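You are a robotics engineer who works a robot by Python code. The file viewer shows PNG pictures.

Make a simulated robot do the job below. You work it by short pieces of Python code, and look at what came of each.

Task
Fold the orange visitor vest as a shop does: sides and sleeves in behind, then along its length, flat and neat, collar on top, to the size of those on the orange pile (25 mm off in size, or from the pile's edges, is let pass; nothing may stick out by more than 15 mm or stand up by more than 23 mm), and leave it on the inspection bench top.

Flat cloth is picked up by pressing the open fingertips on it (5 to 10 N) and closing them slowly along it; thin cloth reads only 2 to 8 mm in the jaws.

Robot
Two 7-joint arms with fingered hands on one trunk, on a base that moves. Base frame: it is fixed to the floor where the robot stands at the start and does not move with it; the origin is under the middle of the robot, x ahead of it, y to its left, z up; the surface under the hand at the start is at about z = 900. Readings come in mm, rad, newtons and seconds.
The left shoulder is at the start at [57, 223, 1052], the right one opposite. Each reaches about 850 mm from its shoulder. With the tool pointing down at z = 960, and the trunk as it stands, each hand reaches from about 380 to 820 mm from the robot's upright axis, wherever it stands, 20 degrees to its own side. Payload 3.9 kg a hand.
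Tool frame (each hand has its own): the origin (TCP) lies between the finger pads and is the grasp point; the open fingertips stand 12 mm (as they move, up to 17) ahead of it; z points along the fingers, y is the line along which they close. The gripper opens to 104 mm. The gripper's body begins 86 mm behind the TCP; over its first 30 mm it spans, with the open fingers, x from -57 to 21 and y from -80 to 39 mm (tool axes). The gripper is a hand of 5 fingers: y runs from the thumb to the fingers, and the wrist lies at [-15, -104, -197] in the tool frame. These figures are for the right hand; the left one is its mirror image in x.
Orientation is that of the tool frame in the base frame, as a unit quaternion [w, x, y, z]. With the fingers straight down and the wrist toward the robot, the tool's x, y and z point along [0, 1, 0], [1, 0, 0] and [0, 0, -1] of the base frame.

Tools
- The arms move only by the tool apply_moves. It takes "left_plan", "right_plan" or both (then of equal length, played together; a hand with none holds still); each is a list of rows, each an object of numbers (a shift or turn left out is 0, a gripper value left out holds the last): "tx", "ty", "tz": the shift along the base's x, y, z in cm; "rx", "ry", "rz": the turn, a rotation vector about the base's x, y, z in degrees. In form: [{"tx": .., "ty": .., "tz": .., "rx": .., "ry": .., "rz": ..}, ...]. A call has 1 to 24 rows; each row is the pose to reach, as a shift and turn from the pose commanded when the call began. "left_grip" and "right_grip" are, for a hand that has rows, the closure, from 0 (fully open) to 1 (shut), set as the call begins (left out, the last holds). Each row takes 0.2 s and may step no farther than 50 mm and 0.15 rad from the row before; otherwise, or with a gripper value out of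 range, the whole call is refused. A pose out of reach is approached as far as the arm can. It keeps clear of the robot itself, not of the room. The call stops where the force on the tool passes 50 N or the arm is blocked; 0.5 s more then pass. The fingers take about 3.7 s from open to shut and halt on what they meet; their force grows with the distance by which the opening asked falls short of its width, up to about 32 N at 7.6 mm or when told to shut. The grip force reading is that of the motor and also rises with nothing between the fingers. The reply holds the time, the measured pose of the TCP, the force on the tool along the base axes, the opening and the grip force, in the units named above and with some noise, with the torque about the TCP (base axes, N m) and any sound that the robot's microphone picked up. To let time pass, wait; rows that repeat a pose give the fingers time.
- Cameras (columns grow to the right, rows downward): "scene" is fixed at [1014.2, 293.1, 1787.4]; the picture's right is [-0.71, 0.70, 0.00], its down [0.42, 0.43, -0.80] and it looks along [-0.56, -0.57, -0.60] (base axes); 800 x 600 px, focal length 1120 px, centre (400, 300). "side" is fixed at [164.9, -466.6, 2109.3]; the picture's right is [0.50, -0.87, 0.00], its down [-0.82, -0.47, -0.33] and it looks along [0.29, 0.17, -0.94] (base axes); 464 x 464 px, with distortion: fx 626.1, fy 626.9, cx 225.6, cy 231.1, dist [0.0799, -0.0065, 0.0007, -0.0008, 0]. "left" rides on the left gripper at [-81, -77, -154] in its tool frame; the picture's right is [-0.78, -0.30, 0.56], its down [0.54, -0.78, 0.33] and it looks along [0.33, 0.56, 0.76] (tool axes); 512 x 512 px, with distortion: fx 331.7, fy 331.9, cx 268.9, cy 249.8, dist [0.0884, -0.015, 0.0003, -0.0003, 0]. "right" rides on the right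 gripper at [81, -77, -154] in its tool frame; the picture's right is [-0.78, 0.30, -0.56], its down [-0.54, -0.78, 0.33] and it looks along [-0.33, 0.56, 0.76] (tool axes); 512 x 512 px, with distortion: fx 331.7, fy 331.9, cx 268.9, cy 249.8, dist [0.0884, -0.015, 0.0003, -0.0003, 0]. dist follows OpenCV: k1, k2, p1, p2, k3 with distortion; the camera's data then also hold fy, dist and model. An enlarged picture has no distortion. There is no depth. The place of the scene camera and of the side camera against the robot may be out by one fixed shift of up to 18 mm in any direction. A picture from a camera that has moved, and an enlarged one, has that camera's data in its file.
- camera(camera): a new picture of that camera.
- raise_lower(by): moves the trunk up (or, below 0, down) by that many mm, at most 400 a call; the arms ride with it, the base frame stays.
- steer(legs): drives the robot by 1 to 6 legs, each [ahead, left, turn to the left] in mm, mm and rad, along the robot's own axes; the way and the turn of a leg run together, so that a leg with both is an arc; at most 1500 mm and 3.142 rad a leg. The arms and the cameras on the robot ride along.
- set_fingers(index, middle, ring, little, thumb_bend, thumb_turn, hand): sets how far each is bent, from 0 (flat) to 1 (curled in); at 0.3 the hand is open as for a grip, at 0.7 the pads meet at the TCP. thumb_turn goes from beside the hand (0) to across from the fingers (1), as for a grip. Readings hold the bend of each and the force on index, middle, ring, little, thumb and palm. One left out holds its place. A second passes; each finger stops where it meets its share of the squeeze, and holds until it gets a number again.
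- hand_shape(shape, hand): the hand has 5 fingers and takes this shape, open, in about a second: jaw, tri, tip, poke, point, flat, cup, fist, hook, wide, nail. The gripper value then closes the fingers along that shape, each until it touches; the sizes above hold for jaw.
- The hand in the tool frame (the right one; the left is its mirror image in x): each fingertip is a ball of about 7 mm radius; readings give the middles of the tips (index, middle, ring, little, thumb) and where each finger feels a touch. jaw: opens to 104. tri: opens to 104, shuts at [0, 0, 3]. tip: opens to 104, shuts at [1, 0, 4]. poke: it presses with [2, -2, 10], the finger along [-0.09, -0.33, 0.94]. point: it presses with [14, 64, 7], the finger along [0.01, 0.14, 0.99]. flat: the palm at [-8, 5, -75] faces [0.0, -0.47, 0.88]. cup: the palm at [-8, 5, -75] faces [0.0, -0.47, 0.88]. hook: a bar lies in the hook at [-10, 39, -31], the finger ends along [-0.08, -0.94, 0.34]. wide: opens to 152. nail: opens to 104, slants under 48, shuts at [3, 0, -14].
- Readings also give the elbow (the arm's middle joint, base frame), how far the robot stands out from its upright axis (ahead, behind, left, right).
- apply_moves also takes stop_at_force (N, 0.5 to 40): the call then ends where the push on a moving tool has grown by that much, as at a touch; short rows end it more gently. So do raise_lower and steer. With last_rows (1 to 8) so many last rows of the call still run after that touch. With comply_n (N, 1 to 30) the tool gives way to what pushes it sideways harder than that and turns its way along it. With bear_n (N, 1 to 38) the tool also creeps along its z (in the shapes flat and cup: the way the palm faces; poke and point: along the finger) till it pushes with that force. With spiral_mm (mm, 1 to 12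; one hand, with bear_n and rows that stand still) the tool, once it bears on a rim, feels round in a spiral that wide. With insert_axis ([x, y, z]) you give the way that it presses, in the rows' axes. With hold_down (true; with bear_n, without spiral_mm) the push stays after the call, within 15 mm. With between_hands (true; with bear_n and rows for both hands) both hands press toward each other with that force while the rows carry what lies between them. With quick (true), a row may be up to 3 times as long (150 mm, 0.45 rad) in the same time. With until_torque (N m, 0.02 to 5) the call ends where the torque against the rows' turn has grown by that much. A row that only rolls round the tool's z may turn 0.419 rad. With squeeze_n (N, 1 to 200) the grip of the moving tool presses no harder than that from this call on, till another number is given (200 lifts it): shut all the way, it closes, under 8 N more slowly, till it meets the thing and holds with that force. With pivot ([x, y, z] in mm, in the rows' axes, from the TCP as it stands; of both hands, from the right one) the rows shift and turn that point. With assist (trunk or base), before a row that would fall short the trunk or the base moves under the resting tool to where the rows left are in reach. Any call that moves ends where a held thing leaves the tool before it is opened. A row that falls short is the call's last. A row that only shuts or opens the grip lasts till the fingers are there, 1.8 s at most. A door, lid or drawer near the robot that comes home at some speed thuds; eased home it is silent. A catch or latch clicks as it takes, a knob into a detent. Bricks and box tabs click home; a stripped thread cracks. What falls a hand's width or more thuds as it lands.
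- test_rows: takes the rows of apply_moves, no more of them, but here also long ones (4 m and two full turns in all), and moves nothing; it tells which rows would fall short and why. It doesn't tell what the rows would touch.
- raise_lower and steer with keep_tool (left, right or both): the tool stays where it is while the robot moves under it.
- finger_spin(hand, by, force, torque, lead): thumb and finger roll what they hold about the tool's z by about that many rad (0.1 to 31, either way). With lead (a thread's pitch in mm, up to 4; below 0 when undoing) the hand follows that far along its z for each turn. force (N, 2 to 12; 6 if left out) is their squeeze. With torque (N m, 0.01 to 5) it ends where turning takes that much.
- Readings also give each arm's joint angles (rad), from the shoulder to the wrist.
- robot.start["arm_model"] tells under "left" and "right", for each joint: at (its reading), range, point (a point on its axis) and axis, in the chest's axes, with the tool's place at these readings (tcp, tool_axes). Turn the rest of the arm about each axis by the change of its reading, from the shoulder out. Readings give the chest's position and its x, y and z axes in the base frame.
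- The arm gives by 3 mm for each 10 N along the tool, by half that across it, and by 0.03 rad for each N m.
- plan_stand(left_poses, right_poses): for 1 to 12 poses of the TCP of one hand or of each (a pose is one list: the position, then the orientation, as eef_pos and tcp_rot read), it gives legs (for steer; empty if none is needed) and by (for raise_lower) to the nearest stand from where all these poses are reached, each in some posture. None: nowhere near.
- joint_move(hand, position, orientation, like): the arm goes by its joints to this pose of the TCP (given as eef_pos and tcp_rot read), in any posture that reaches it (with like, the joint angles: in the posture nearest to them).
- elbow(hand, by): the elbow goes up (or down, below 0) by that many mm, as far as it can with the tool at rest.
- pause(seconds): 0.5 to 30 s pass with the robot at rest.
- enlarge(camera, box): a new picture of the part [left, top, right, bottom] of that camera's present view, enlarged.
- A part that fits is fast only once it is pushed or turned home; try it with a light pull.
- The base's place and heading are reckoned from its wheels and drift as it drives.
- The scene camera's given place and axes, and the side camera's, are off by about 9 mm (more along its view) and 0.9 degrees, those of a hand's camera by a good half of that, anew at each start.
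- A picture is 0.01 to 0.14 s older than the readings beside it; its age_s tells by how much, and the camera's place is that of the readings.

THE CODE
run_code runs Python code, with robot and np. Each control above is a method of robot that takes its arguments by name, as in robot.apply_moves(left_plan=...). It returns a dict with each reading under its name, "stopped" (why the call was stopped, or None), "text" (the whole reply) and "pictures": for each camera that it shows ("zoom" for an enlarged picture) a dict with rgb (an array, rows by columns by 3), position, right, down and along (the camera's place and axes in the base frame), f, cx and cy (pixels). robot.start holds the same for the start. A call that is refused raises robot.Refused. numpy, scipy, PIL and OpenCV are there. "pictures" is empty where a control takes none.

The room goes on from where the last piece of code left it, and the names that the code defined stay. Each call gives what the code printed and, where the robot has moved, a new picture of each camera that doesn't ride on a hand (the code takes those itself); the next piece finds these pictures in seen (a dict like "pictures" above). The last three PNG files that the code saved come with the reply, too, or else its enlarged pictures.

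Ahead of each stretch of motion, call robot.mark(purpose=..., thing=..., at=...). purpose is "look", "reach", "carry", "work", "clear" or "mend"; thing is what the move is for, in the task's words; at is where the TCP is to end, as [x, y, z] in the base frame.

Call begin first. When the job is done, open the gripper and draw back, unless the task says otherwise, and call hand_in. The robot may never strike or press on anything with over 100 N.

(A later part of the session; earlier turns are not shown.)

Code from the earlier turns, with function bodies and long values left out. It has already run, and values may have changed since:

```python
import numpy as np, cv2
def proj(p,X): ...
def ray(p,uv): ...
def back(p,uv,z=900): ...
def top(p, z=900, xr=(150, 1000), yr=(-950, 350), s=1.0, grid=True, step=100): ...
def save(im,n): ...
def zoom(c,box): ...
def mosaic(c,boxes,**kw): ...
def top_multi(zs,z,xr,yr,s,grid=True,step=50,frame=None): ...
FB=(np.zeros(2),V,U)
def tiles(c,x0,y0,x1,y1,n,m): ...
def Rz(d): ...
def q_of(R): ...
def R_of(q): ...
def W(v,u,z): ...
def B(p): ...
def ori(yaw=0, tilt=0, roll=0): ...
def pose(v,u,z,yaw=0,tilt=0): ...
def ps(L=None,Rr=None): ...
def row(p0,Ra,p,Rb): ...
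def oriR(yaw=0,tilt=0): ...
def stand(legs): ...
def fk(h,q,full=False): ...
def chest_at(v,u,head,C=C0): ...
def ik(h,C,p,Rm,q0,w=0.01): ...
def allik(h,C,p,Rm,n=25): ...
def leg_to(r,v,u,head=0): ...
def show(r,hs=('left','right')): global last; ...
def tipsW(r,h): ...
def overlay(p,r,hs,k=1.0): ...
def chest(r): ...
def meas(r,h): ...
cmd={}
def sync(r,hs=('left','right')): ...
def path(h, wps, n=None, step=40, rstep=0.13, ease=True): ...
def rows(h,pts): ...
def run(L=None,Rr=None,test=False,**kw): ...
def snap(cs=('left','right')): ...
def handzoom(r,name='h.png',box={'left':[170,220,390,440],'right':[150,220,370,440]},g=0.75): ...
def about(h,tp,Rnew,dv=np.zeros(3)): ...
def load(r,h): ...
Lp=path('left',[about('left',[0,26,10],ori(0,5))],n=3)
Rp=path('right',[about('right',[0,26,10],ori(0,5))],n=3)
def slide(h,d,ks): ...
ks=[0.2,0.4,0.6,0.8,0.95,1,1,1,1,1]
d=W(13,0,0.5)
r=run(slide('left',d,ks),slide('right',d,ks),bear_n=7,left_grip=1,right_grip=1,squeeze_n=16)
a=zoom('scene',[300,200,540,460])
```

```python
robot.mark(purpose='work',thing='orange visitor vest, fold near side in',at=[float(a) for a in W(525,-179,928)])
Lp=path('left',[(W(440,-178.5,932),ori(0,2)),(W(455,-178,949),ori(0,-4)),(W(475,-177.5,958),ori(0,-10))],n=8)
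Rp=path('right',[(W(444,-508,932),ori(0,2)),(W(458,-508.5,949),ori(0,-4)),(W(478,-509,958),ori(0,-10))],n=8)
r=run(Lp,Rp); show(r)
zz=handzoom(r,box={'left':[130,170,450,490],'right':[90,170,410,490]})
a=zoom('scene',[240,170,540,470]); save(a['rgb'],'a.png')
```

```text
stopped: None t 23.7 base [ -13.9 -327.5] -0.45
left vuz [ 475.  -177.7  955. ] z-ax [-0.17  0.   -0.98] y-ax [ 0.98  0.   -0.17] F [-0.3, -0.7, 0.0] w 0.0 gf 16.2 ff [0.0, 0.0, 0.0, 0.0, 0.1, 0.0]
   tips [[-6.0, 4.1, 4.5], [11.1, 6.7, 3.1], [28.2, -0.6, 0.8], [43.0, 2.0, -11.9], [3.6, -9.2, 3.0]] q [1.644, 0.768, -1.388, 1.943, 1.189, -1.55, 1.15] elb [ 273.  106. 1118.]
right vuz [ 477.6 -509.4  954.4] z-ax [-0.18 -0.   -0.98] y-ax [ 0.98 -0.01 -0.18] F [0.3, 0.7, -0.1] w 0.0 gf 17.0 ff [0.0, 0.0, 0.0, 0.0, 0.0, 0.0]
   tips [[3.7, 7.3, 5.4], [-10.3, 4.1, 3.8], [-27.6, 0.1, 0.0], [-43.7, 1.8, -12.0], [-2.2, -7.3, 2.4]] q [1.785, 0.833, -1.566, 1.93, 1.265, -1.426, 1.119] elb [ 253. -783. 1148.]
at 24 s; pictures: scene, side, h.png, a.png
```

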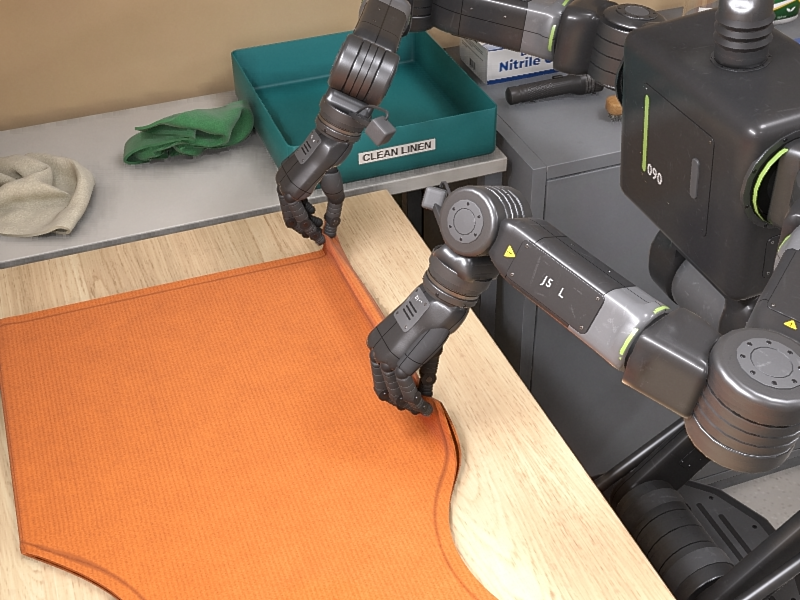

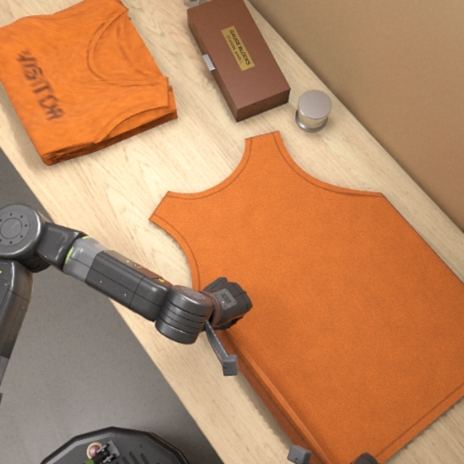

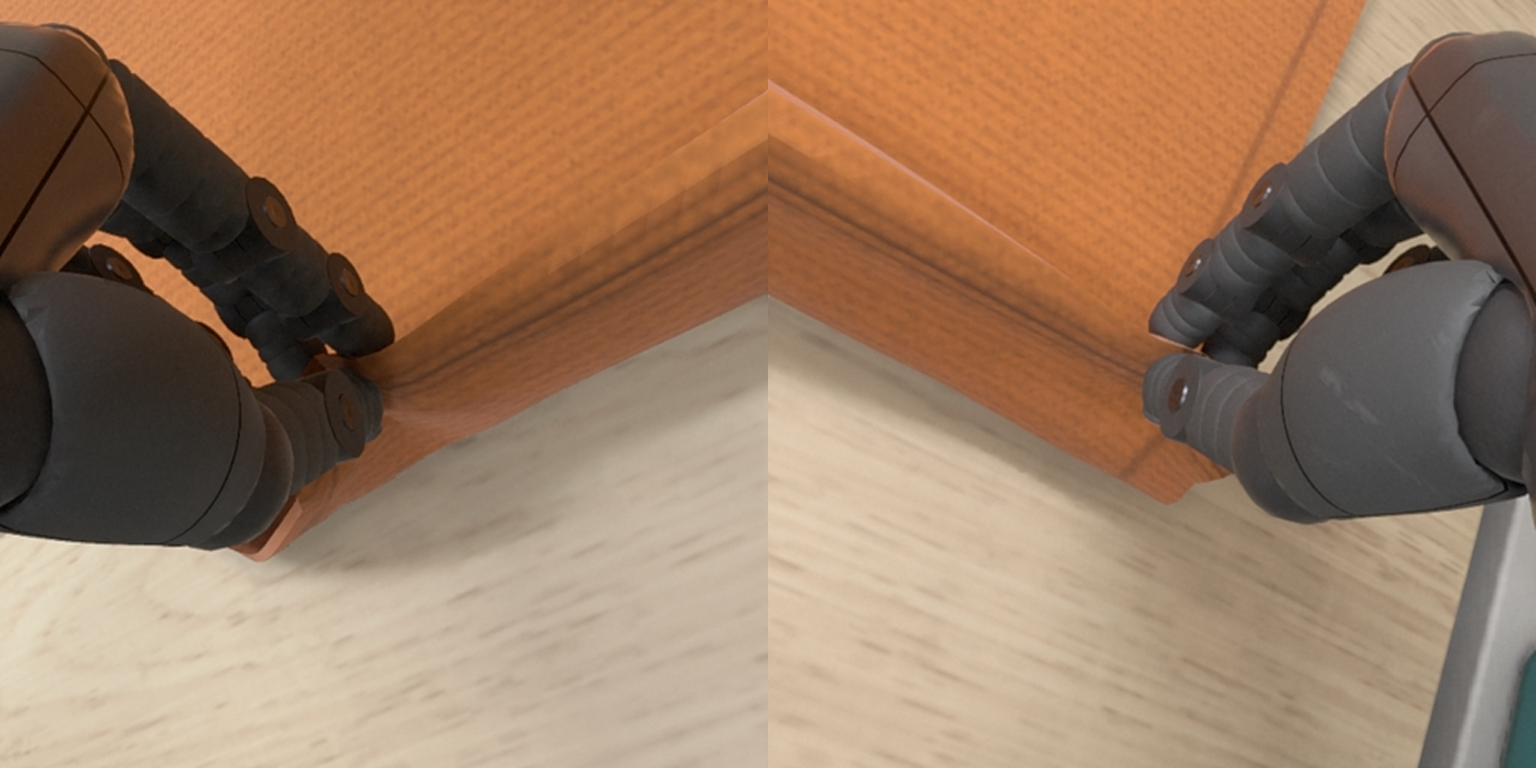

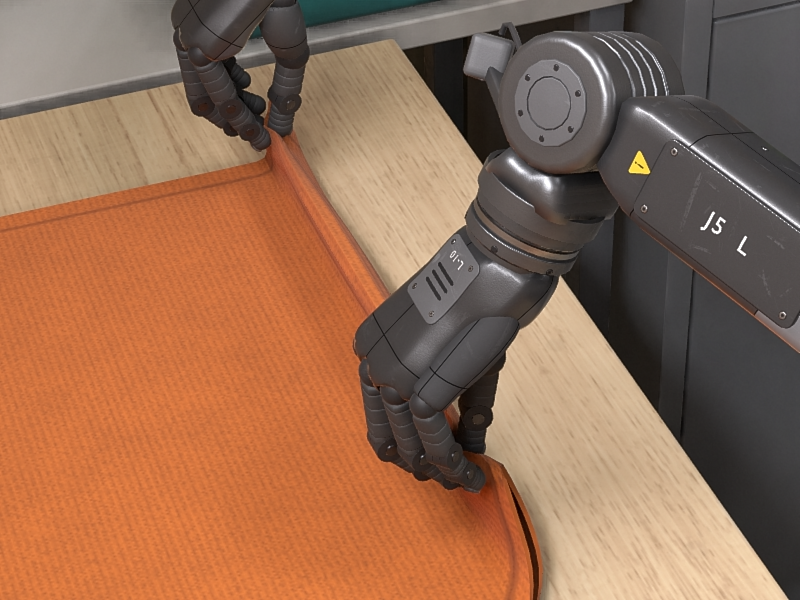

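```python
Lp=path('left',[(W(505,-177.5,952),ori(0,-17)),(W(528,-177.5,939),ori(0,-23)),(W(541,-177.5,927),ori(0,-27))],n=9)
Rp=path('right',[(W(508,-509,952),ori(0,-17)),(W(531,-509,939),ori(0,-23)),(W(544,-509,927),ori(0,-27))],n=9)
t=run(Lp,Rp,test=True)
if 'every row' in t['text']:
    r=run(Lp,Rp); show(r)
    zz=handzoom(r,box={'left':[130,170,472,512],'right':[70,170,412,512]})
    a=zoom('scene',[200,170,540,470]); save(a['rgb'],'a.png')
    zs=tiles('side',130,110,464,464,3,3)
    save(top_multi(zs+[seen['side']],906,(380,940),(-600,160),1.6,frame=FB),'c.png')
```

```text
every row is in reach
left fingertips at the last pose, as now bent (base frame): [[424.0, -384.0, 917.0], [434.0, -370.0, 918.0], [436.0, -352.0, 923.0], [449.0, -342.0, 934.0], [418.0, -372.0, 925.0]]
right fingertips at the last pose, as now bent (base frame): [[301.0, -683.0, 916.0], [294.0, -696.0, 918.0], [284.0, -710.0, 924.0], [285.0, -727.0, 933.0], [288.0, -682.0, 924.0]]
stopped: None t 25.9 base [ -13.9 -327.5] -0.45
left vuz [ 541.2 -177.   923.8] z-ax [-0.46  0.   -0.89] y-ax [ 0.89  0.   -0.46] F [-0.3, -0.7, 0.3] w 0.0 gf 16.5 ff [0.0, 0.1, 0.0, 0.0, 0.0, 0.1]
   tips [[-6.8, 3.8, 4.9], [11.1, 6.7, 3.1], [28.2, -0.6, 0.8], [43.0, 2.0, -11.9], [1.9, -9.3, 3.1]] q [1.621, 0.536, -1.412, 1.351, 1.384, -1.583, 0.803] elb [ 315.   42. 1111.]
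right vuz [ 544.1 -509.8  923.5] z-ax [-0.46 -0.   -0.89] y-ax [ 0.89 -0.01 -0.46] F [0.2, 1.2, 0.6] w 0.0 gf 16.5 ff [0.0, 0.0, 0.0, 0.0, 0.0, 0.1]
   tips [[3.7, 7.3, 5.4], [-11.1, 5.3, 3.0], [-27.6, 0.1, 0.0], [-43.7, 1.8, -12.0], [-2.2, -7.3, 2.4]] q [1.724, 0.576, -1.585, 1.333, 1.499, -1.485, 0.759] elb [ 305. -716. 1137.]
at 26 s; pictures: scene, side, h.png, a.png, c.png
```

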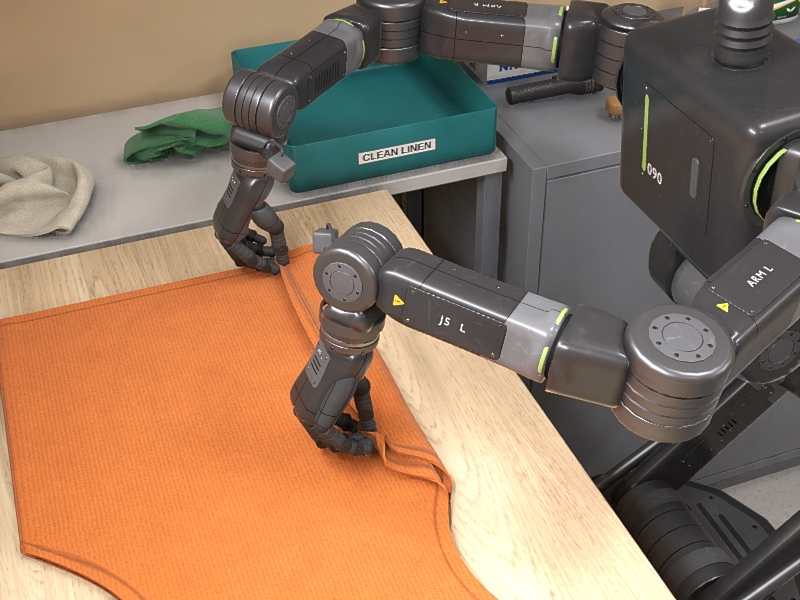

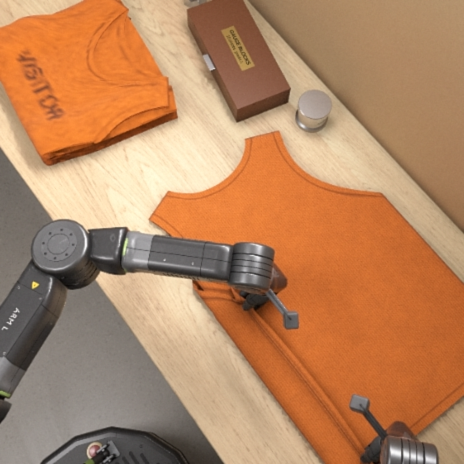

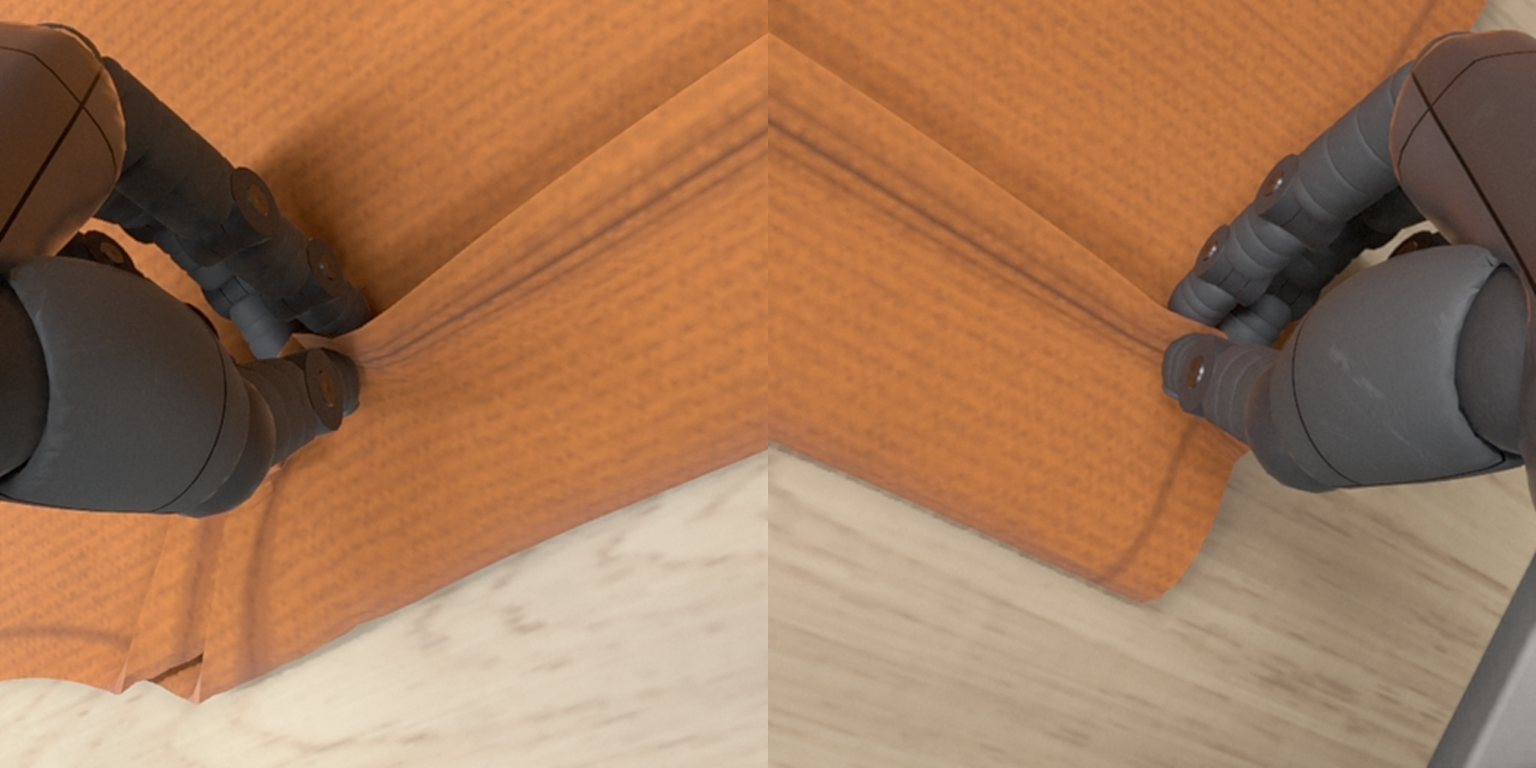

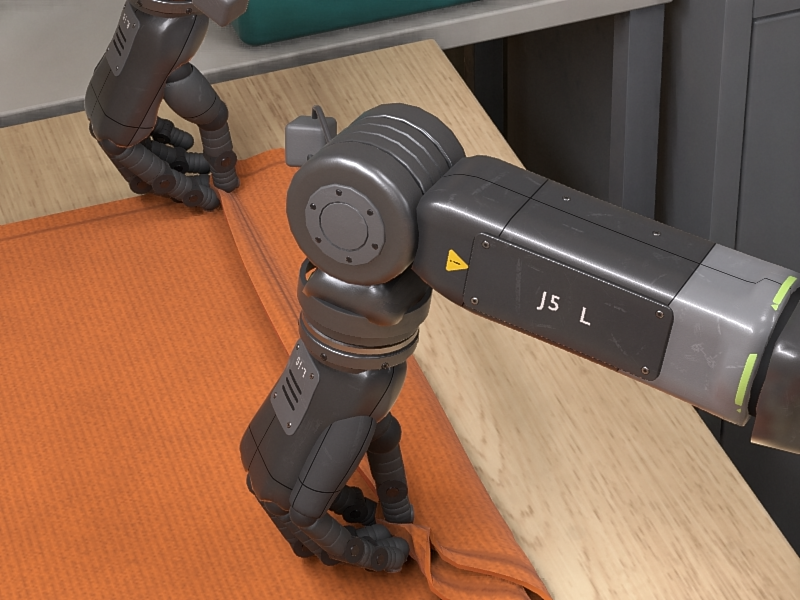

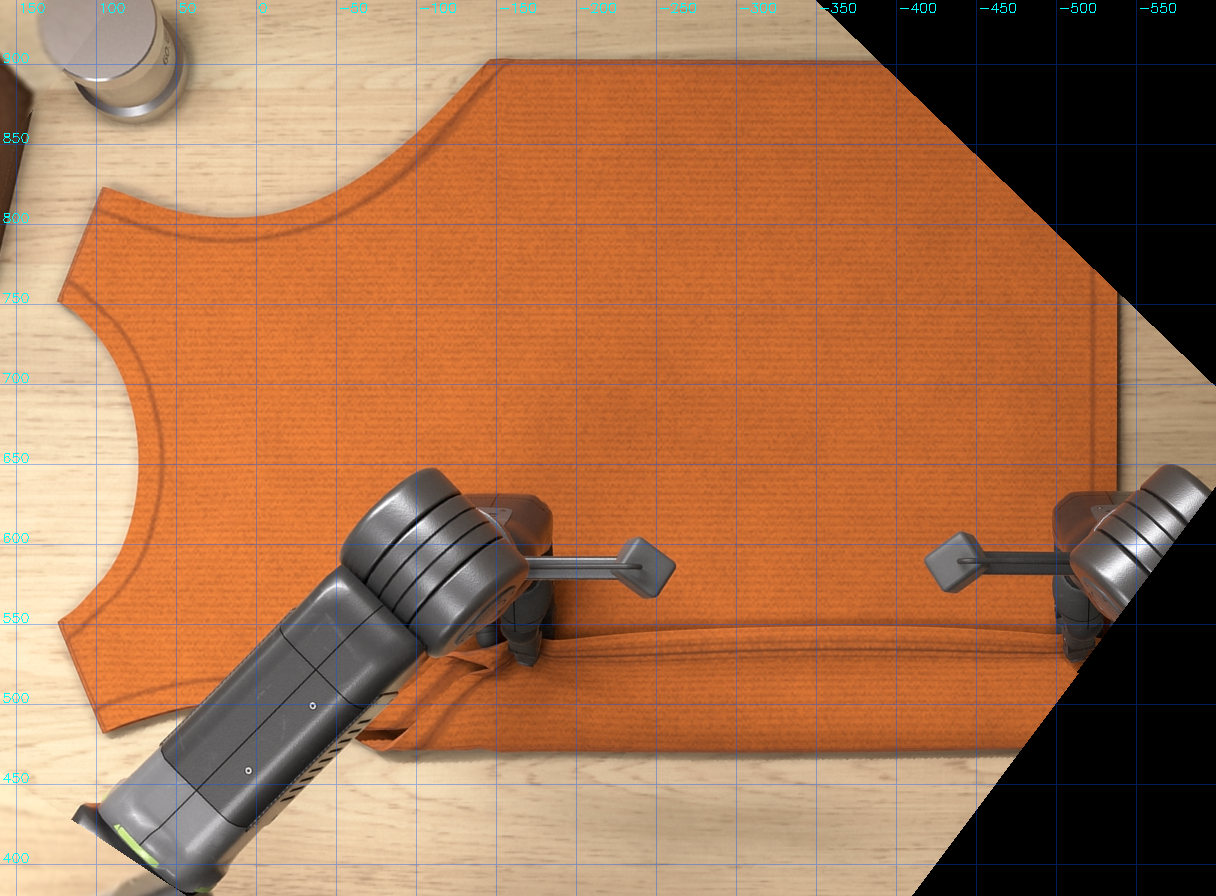

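```python
Lp=path('left',[(W(555,-177.5,929),ori(0,-27))],n=3)
Rp=path('right',[(W(558,-509,929),ori(0,-27))],n=3)
r=run(Lp,Rp); show(r)
z1=zoom('side',[170,250,400,464])
robot.mark(purpose='clear',thing='orange visitor vest, near flap',at=[float(a) for a in W(600,-180,1000)])
def rel(u,v0):
    return [(W(v0+dv,u,929+dz),ori(0,t)) for dv,dz,t in [(2,1,-27),(5,3,-26),(8,5,-25),(11,7,-24),(14,10,-22),(18,15,-19),(24,25,-14),(31,40,-9),(38,56,-4),(43,68,0)]]
r=run(rel(-177.5,555),rel(-509,558),left_grip=0.64,right_grip=0.64); show(r)
zz=handzoom(r,box={'left':[130,130,512,512],'right':[0,130,382,512]})
a=zoom('scene',[200,200,540,520]); save(a['rgb'],'a.png')
zs=tiles('side',130,110,464,464,3,3)
save(top_multi(zs+[robot.camera(camera='side')['pictures']['side']],906,(380,940),(-600,160),1.6,frame=FB),'c.png')
```

```text
stopped: None t 27.2 base [ -13.9 -327.5] -0.45
left vuz [ 555.2 -177.3  925.7] z-ax [-0.46  0.   -0.89] y-ax [ 0.89  0.   -0.46] F [-0.4, -1.0, 0.2] w 0.0 gf 16.0 ff [0.1, 0.1, 0.0, 0.1, 0.0, 0.0]
   tips [[-6.8, 3.8, 4.9], [11.1, 6.7, 3.1], [28.2, -0.6, 0.8], [43.0, 2.0, -11.9], [1.9, -9.3, 3.1]] q [1.627, 0.501, -1.408, 1.272, 1.381, -1.58, 0.759] elb [ 320.   32. 1112.]
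right vuz [ 557.7 -509.6  925.3] z-ax [-0.46 -0.   -0.89] y-ax [ 0.89 -0.01 -0.46] F [-0.2, 0.8, 0.2] w 0.0 gf 16.0 ff [0.0, 0.0, 0.0, 0.0, 0.0, 0.1]
   tips [[3.7, 7.3, 5.4], [-11.1, 5.3, 3.0], [-27.6, 0.1, 0.0], [-43.7, 1.8, -12.0], [-2.2, -7.3, 2.4]] q [1.723, 0.539, -1.578, 1.255, 1.499, -1.487, 0.716] elb [ 311. -705. 1137.]
stopped: None t 29.6 base [ -13.9 -327.5] -0.45
left vuz [ 598.6 -177.4  993.9] z-ax [-0.01  0.01 -1.  ] y-ax [ 1.   -0.   -0.01] F [-0.1, -0.2, 0.1] w 38.5 gf 0.1 ff [0.1, 0.1, 0.0, 0.0, 0.0, 0.0]
   tips [[-5.7, 26.3, 3.6], [10.6, 26.3, 4.1], [27.5, 26.0, 0.3], [41.8, 28.9, -12.3], [-0.7, -27.0, 3.0]] q [1.71, 0.614, -1.41, 1.545, 1.091, -1.379, 0.939] elb [ 302.   65. 1136.]
right vuz [ 601.1 -509.6  993.3] z-ax [-0.   -0.01 -1.  ] y-ax [ 1. -0. -0.] F [0.1, 0.3, 0.0] w 39.1 gf 0.2 ff [0.1, 0.0, 0.1, 0.0, 0.0, 0.1]
   tips [[5.9, 25.7, 4.0], [-10.8, 26.1, 3.3], [-27.1, 25.8, 0.4], [-43.1, 28.6, -11.7], [-0.2, -26.3, 3.3]] q [1.819, 0.667, -1.578, 1.539, 1.187, -1.264, 0.93] elb [ 286. -741. 1161.]
at 30 s; pictures: scene, side, h.png, a.png, c.png
```

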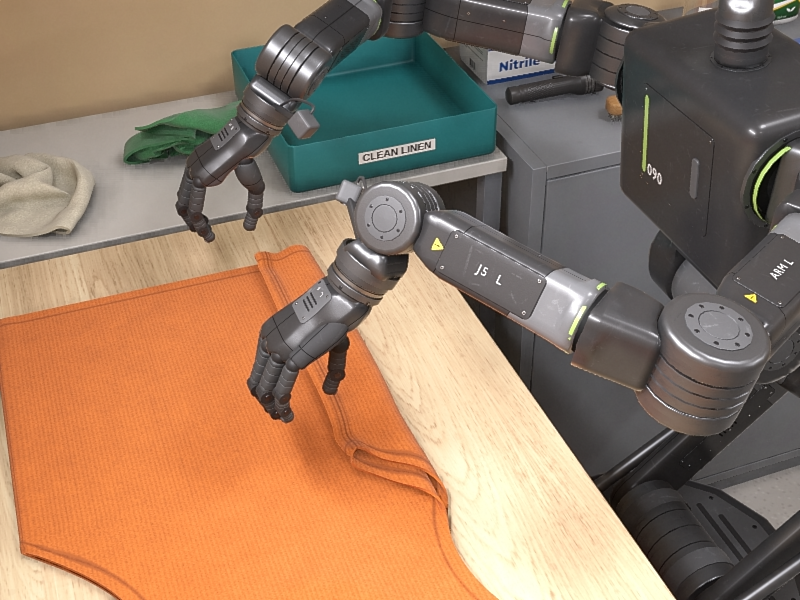

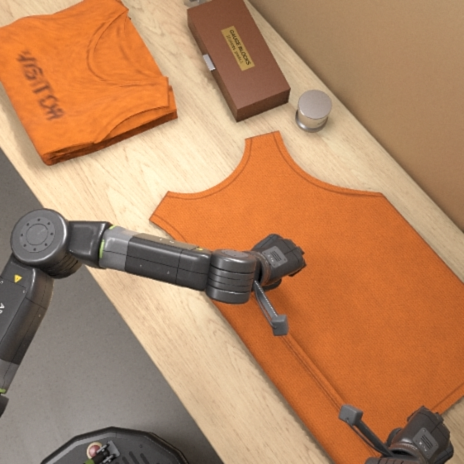

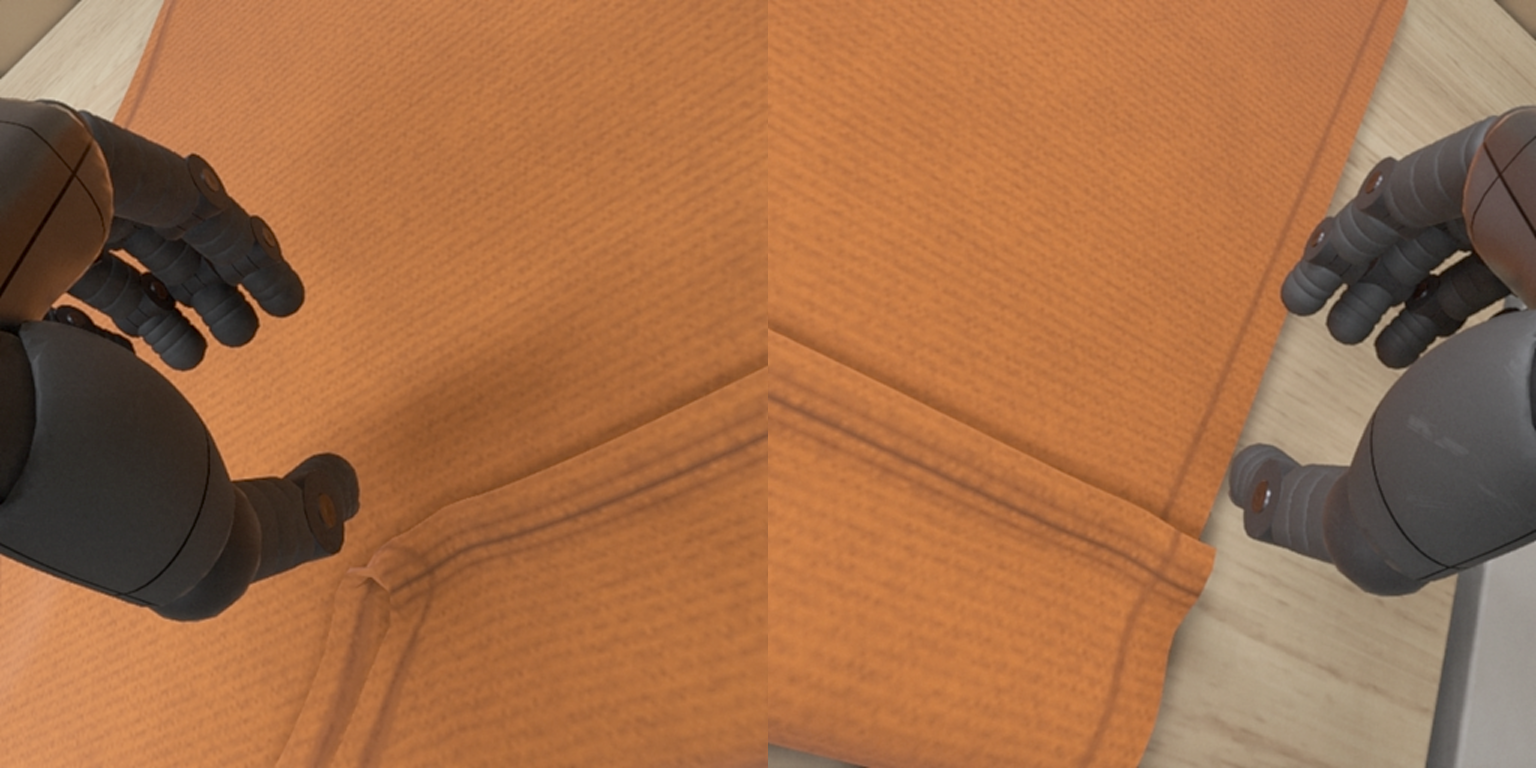

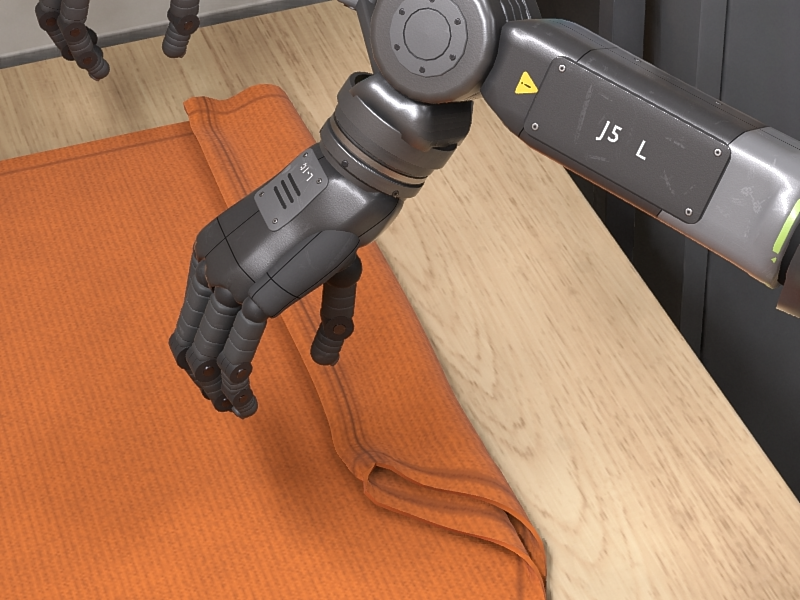

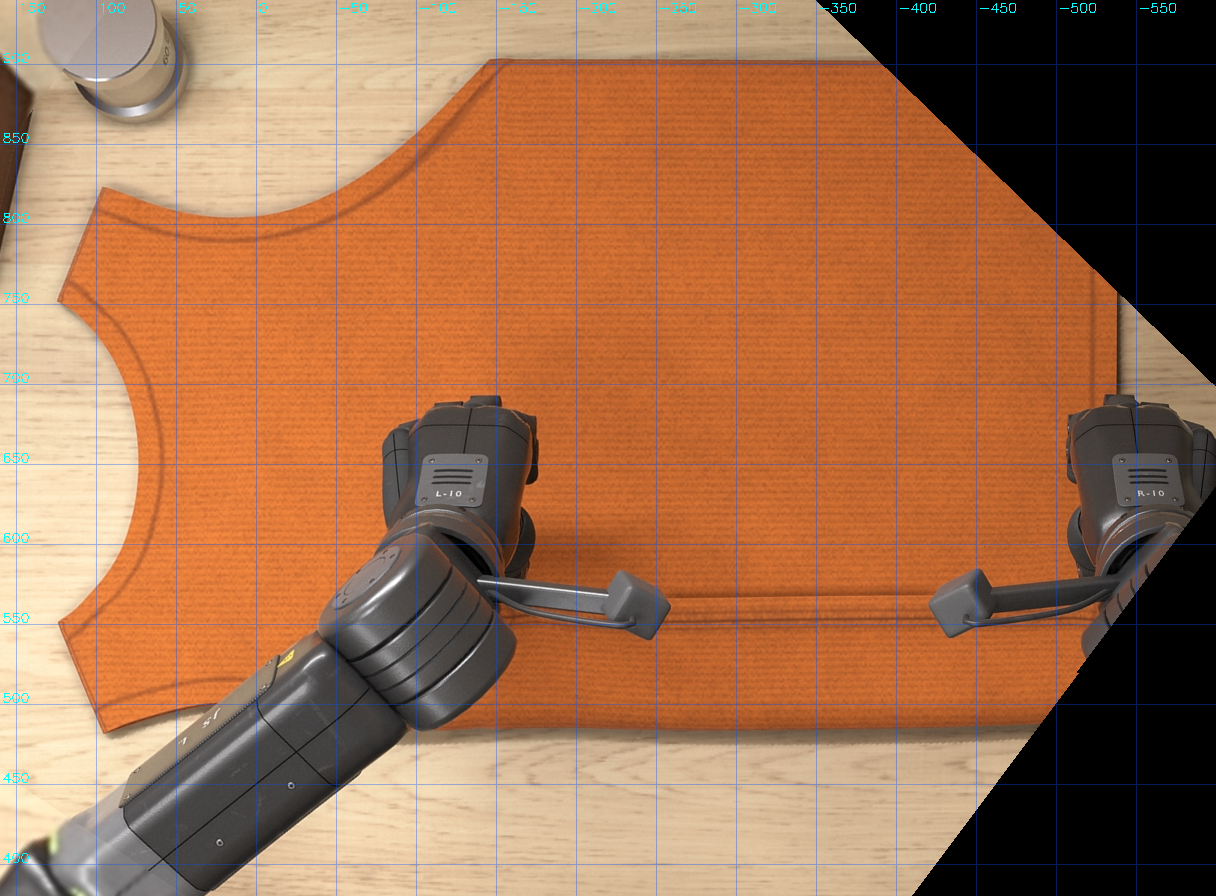

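```python
robot.mark(purpose='reach',thing='orange visitor vest, far side edge',at=[float(a) for a in W(888,-182,915)])
r=robot.steer(legs=[[115.0,0.0,0.0]]); show(r); sync(r)
print(r['text'][:200])
Lp=path('left',[(W(830,-180,965),ori(0,0))],n=6); Rp=path('right',[(W(830,-507,965),ori(0,0))],n=6)
t=run(Lp,Rp,test=True)
def maxreach(h,C,u,z,t,q):
    v=800
    while v<960:
        q2,e,er,pts=ik(h,C,W(v,u,z),ori(0,t),q)
        if e>0.5 or er>0.003: break
        q=q2; v+=4
    return v-4,q
for h,u in (('left',-180),('right',-507)): print(maxreach(h,chest(r),u,915,-4,np.array(r[h+'_joint angles'])))
```

```text
stopped: None t 31.6 base [  96.8 -332.3] -0.11
left vuz [ 708.8 -177.7  993.9] z-ax [-0.  0. -1.] y-ax [ 1. -0. -0.] F [0.0, -0.2, 0.2] w 38.5 gf 0.1 ff [0.0, 0.1, 0.0, 0.0, 0.0, 0.0]
   tips [[-5.7, 26.3, 3.6], [10.6, 26.3, 4.1], [27.5, 26.0, 0.3], [41.8, 28.9, -12.3], [-0.7, -27.0, 3.0]] q [1.709, 0.62, -1.408, 1.555, 1.087, -1.377, 0.944] elb [ 412.   66. 1135.]
right vuz [ 712.1 -510.3  993.6] z-ax [-0.01 -0.   -1.  ] y-ax [ 1.   -0.   -0.01] F [0.2, 0.4, 0.1] w 39.1 gf 0.1 ff [0.1, 0.0, 0.0, 0.1, 0.0, 0.0]
   tips [[5.9, 25.7, 4.0], [-10.8, 26.1, 3.3], [-27.1, 25.8, 0.4], [-43.1, 28.6, -11.7], [-0.2, -26.3, 3.3]] q [1.82, 0.668, -1.576, 1.539, 1.189, -1.265, 0.929] elb [ 398. -742. 1161.]
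clock: 31.6
left_eef_pos: [579.2, -445.6, 993.9]
left_tcp_rot: [-0.002, 0.836, 0.548, 0.001]
left_wrist_force: [0.0, -0.2, 0.2]
left_moment: [0.04, 0.01, 0.01]
left_grip_width: 38.5
left_gripper_force
every row is in reach
left fingertips at the last pose, as now bent (base frame): [[711.0, -512.0, 961.0], [718.0, -496.0, 961.0], [724.0, -482.0, 965.0], [733.0, -469.0, 977.0], [665.0, -485.0, 962.0]]
right fingertips at the last pose, as now bent (base frame): [[586.0, -801.0, 961.0], [579.0, -817.0, 961.0], [573.0, -831.0, 965.0], [568.0, -847.0, 977.0], [535.0, -785.0, 962.0]]
(852, array([ 1.63,  0.05, -1.36,  0.31,  1.21, -1.05,  0.29]))
(852, array([ 1.65,  0.1 , -1.49,  0.32,  1.36, -1.02,  0.25]))
at 32 s; pictures: scene, side
```

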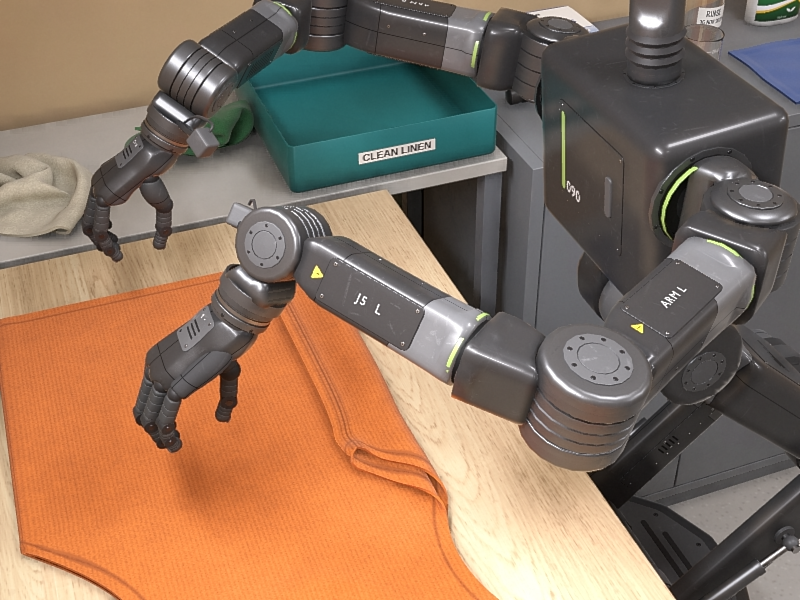

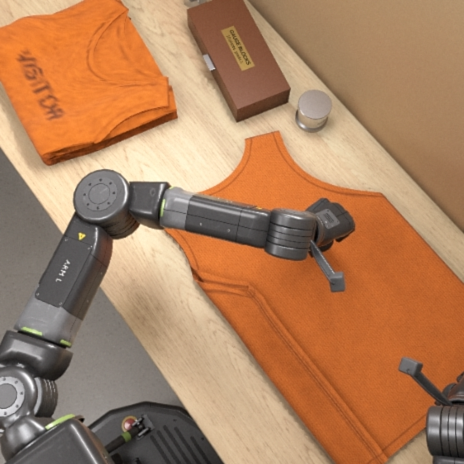

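```python
for v,t in ((870,-4),(880,-4),(885,-4),(890,-4),(895,-4),(900,-4),(910,-4)):
    for h,u in (('left',-180),('right',-507)):
        x=robot.test_rows(**{h+'_plan':rows(h,[(W(v,u,915),ori(0,t))])}); print(v,h,x['text'].split('\n')[0][30:260])
P5=snap()
save(np.vstack([top_multi([P5[h]],904,(700,1000),(-620,-60),2.0,frame=FB) for h in ('left','right')]),'c.png')
```

```text
870 left w 1 (row 1: the arm is stretched; short by 17.0 mm and 0.0 rad; the last pose is in reach with the trunk moved by -50.0 mm; with assist the robot looks for a place from which the rows are in reach)
870 right ow 1 (row 1: the arm is stretched; short by 17.0 mm and 0.0 rad; the last pose is in reach with the trunk moved by -50.0 mm; with assist the robot looks for a place from which the rows are in reach)
880 left w 1 (row 1: the arm is stretched; short by 28.0 mm and 0.017 rad; the last pose is in reach with the trunk moved by -100.0 mm; with assist the robot looks for a place from which the rows are in reach)
880 right ow 1 (row 1: the arm is stretched; short by 26.0 mm and 0.017 rad; the last pose is in reach with the trunk moved by -100.0 mm; with assist the robot looks for a place from which the rows are in reach)
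885 left w 1 (row 1: the arm is stretched; short by 31.0 mm and 0.017 rad; the last pose is in reach with the trunk moved by -150.0 mm; with assist the robot looks for a place from which the rows are in reach)
885 right ow 1 (row 1: the arm is stretched; short by 32.0 mm and 0.017 rad; the last pose is in reach with the trunk moved by -100.0 mm; with assist the robot looks for a place from which the rows are in reach)
890 left w 1 (row 1: the arm is stretched; short by 37.0 mm and 0.017 rad; the last pose is in reach with the trunk moved by -150.0 mm; with assist the robot looks for a place from which the rows are in reach)
890 right ow 1 (row 1: the arm is stretched; short by 37.0 mm and 0.017 rad; the last pose is in reach with the trunk moved by -150.0 mm; with assist the robot looks for a place from which the rows are in reach)
895 left w 1 (row 1: the arm is stretched; short by 42.0 mm and 0.017 rad; the last pose is in reach with the trunk moved by -150.0 mm; with assist the robot looks for a place from which the rows are in reach)
895 right ow 1 (row 1: the arm is stretched; short by 42.0 mm and 0.017 rad; the last pose is in reach with the trunk moved by -150.0 mm; with assist the robot looks for a place from which the rows are in reach)
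900 left w 1 (row 1: the arm is stretched; short by 47.0 mm and 0.017 rad; the last pose is in reach with the trunk moved by -200.0 mm; with assist the robot looks for a place from which the rows are in reach)
900 right ow 1 (row 1: the arm is stretched; short by 47.0 mm and 0.017 rad; the last pose is in reach with the trunk moved by -200.0 mm; with assist the robot looks for a place from which the rows are in reach)
910 left w 1 (row 1: the arm is stretched; short by 57.0 mm and 0.017 rad; no clear posture reaches the last pose from here; it does with the base 100.0 mm ahead and 0.0 to the left and the trunk moved by -150.0; with assist the robot look
910 right ow 1 (row 1: the arm is stretched; short by 57.0 mm and 0.017 rad; no clear posture reaches the last pose from here; it does with the base 100.0 mm ahead and 0.0 to the left; with assist the robot looks for a place from which the
at 32 s; pictures: scene, side, c.png
```

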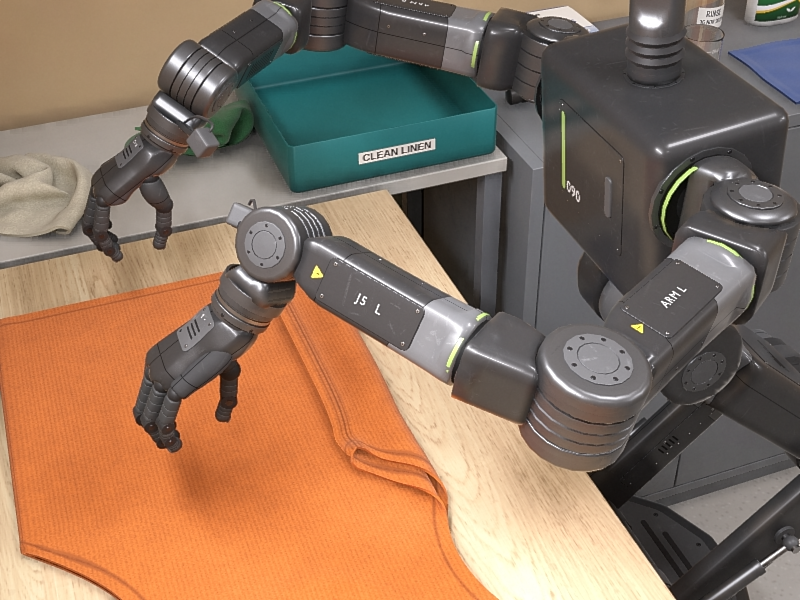

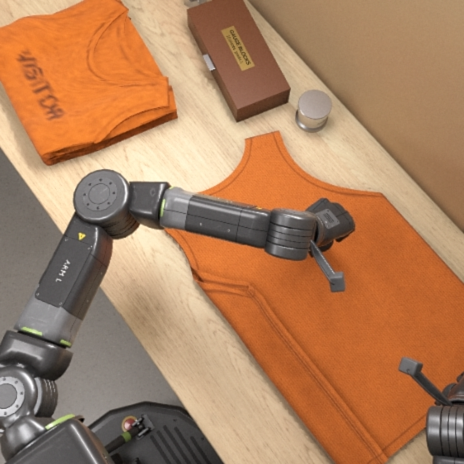

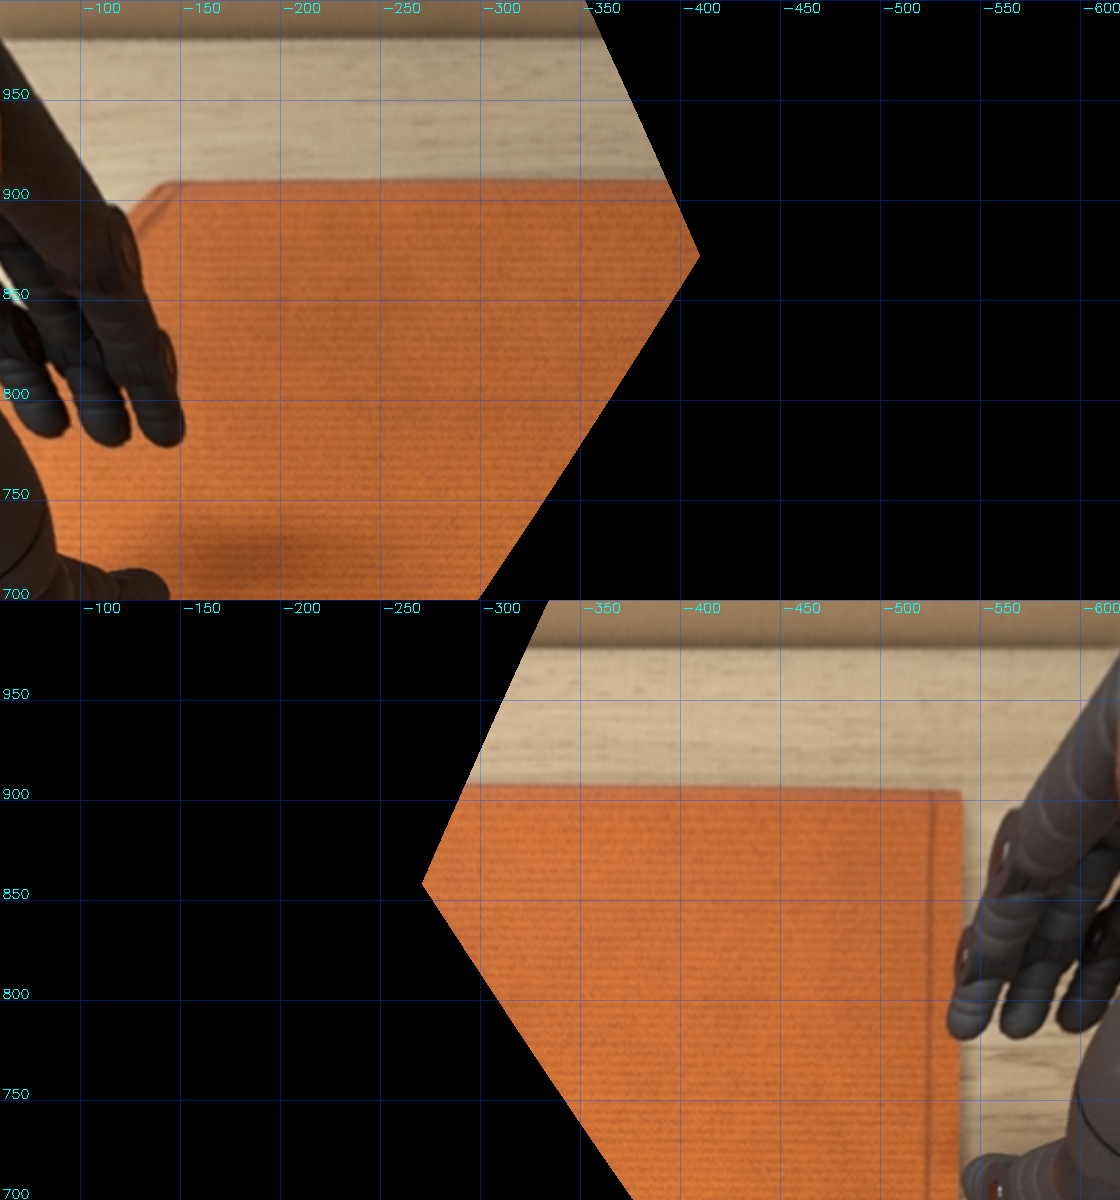

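```python
Lp=path('left',[(W(838,-180,958),ori(0,0))],n=6); Rp=path('right',[(W(838,-507,958),ori(0,0))],n=6)
r=run(Lp,Rp); show(r)
r=robot.raise_lower(by=-150,keep_tool='both'); show(r); sync(r); print(r['chest position'],B(r['chest position']),r['chest axes'],r['trunk travel left (down, up)'])
for h,u in (('left',-180),('right',-507)): print(maxreach(h,chest(r),u,915,-5,np.array(r[h+'_joint angles'])))
P6=snap()
save(np.vstack([top_multi([P6[h]],905,(780,1000),(-620,-60),2.5,frame=FB) for h in ('left','right')]),'c.png')
```

```text
stopped: None t 33.2 base [  96.7 -332.3] -0.11
left vuz [ 838.3 -179.7  957.2] z-ax [-0.  0. -1.] y-ax [ 1. -0. -0.] F [-0.1, 0.0, -0.1] w 38.5 gf 0.1 ff [0.0, 0.0, 0.0, 0.0, 0.0, 0.0]
   tips [[-5.7, 26.3, 3.6], [10.6, 26.3, 4.1], [27.5, 26.0, 0.3], [41.8, 28.9, -12.3], [-0.7, -27.0, 3.0]] q [1.655, 0.262, -1.368, 0.75, 1.11, -1.136, 0.529] elb [ 456.  -43. 1121.]
right vuz [ 838.6 -507.2  957.5] z-ax [-0.  0. -1.] y-ax [ 1.  0. -0.] F [0.1, 0.4, 0.0] w 39.1 gf 0.0 ff [0.0, 0.1, 0.1, 0.1, 0.0, 0.0]
   tips [[5.9, 25.7, 4.0], [-10.8, 26.1, 3.3], [-27.1, 25.8, 0.4], [-43.1, 28.6, -11.7], [-0.2, -26.3, 3.3]] q [1.703, 0.304, -1.51, 0.752, 1.248, -1.075, 0.508] elb [ 450. -634. 1133.]
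stopped: None t 36.2 base [  96.7 -332.3] -0.11
left vuz [ 838.1 -180.   959.3] z-ax [-0. -0. -1.] y-ax [ 1. -0. -0.] F [0.1, -0.4, 0.0] w 38.5 gf 0.0 ff [0.0, 0.0, 0.0, 0.0, 0.1, 0.0]
   tips [[-5.7, 26.3, 3.6], [10.6, 26.3, 4.1], [27.5, 26.0, 0.3], [41.8, 28.9, -12.3], [-0.7, -27.0, 3.0]] q [2.164, 0.361, -1.286, 0.99, 1.192, -1.487, 0.595] elb [ 502.  -12. 1029.]
right vuz [ 838.4 -506.9  959.2] z-ax [ 0.  0. -1.] y-ax [ 1. -0.  0.] F [-0.2, 0.0, 0.2] w 39.1 gf 0.1 ff [0.1, 0.1, 0.0, 0.1, 0.0, 0.0]
   tips [[5.9, 25.7, 4.0], [-10.8, 26.1, 3.3], [-27.1, 25.8, 0.4], [-43.1, 28.6, -11.7], [-0.2, -26.3, 3.3]] q [2.234, 0.412, -1.447, 0.991, 1.333, -1.407, 0.578] elb [ 489. -668. 1046.]
[20.7, -370.0, 954.7] [ 166.52 -331.06  954.7 ] [[0.8646, -0.3797, -0.3291], [0.4021, 0.9156, 0.0001], [0.3012, -0.1324, 0.9443]] [-86.0, 305.0]
(892, array([ 2.16,  0.04, -1.34,  0.27,  1.27, -1.34,  0.24]))
(892, array([ 2.18,  0.1 , -1.49,  0.31,  1.44, -1.32,  0.21]))
at 36 s; pictures: scene, side, c.png
```

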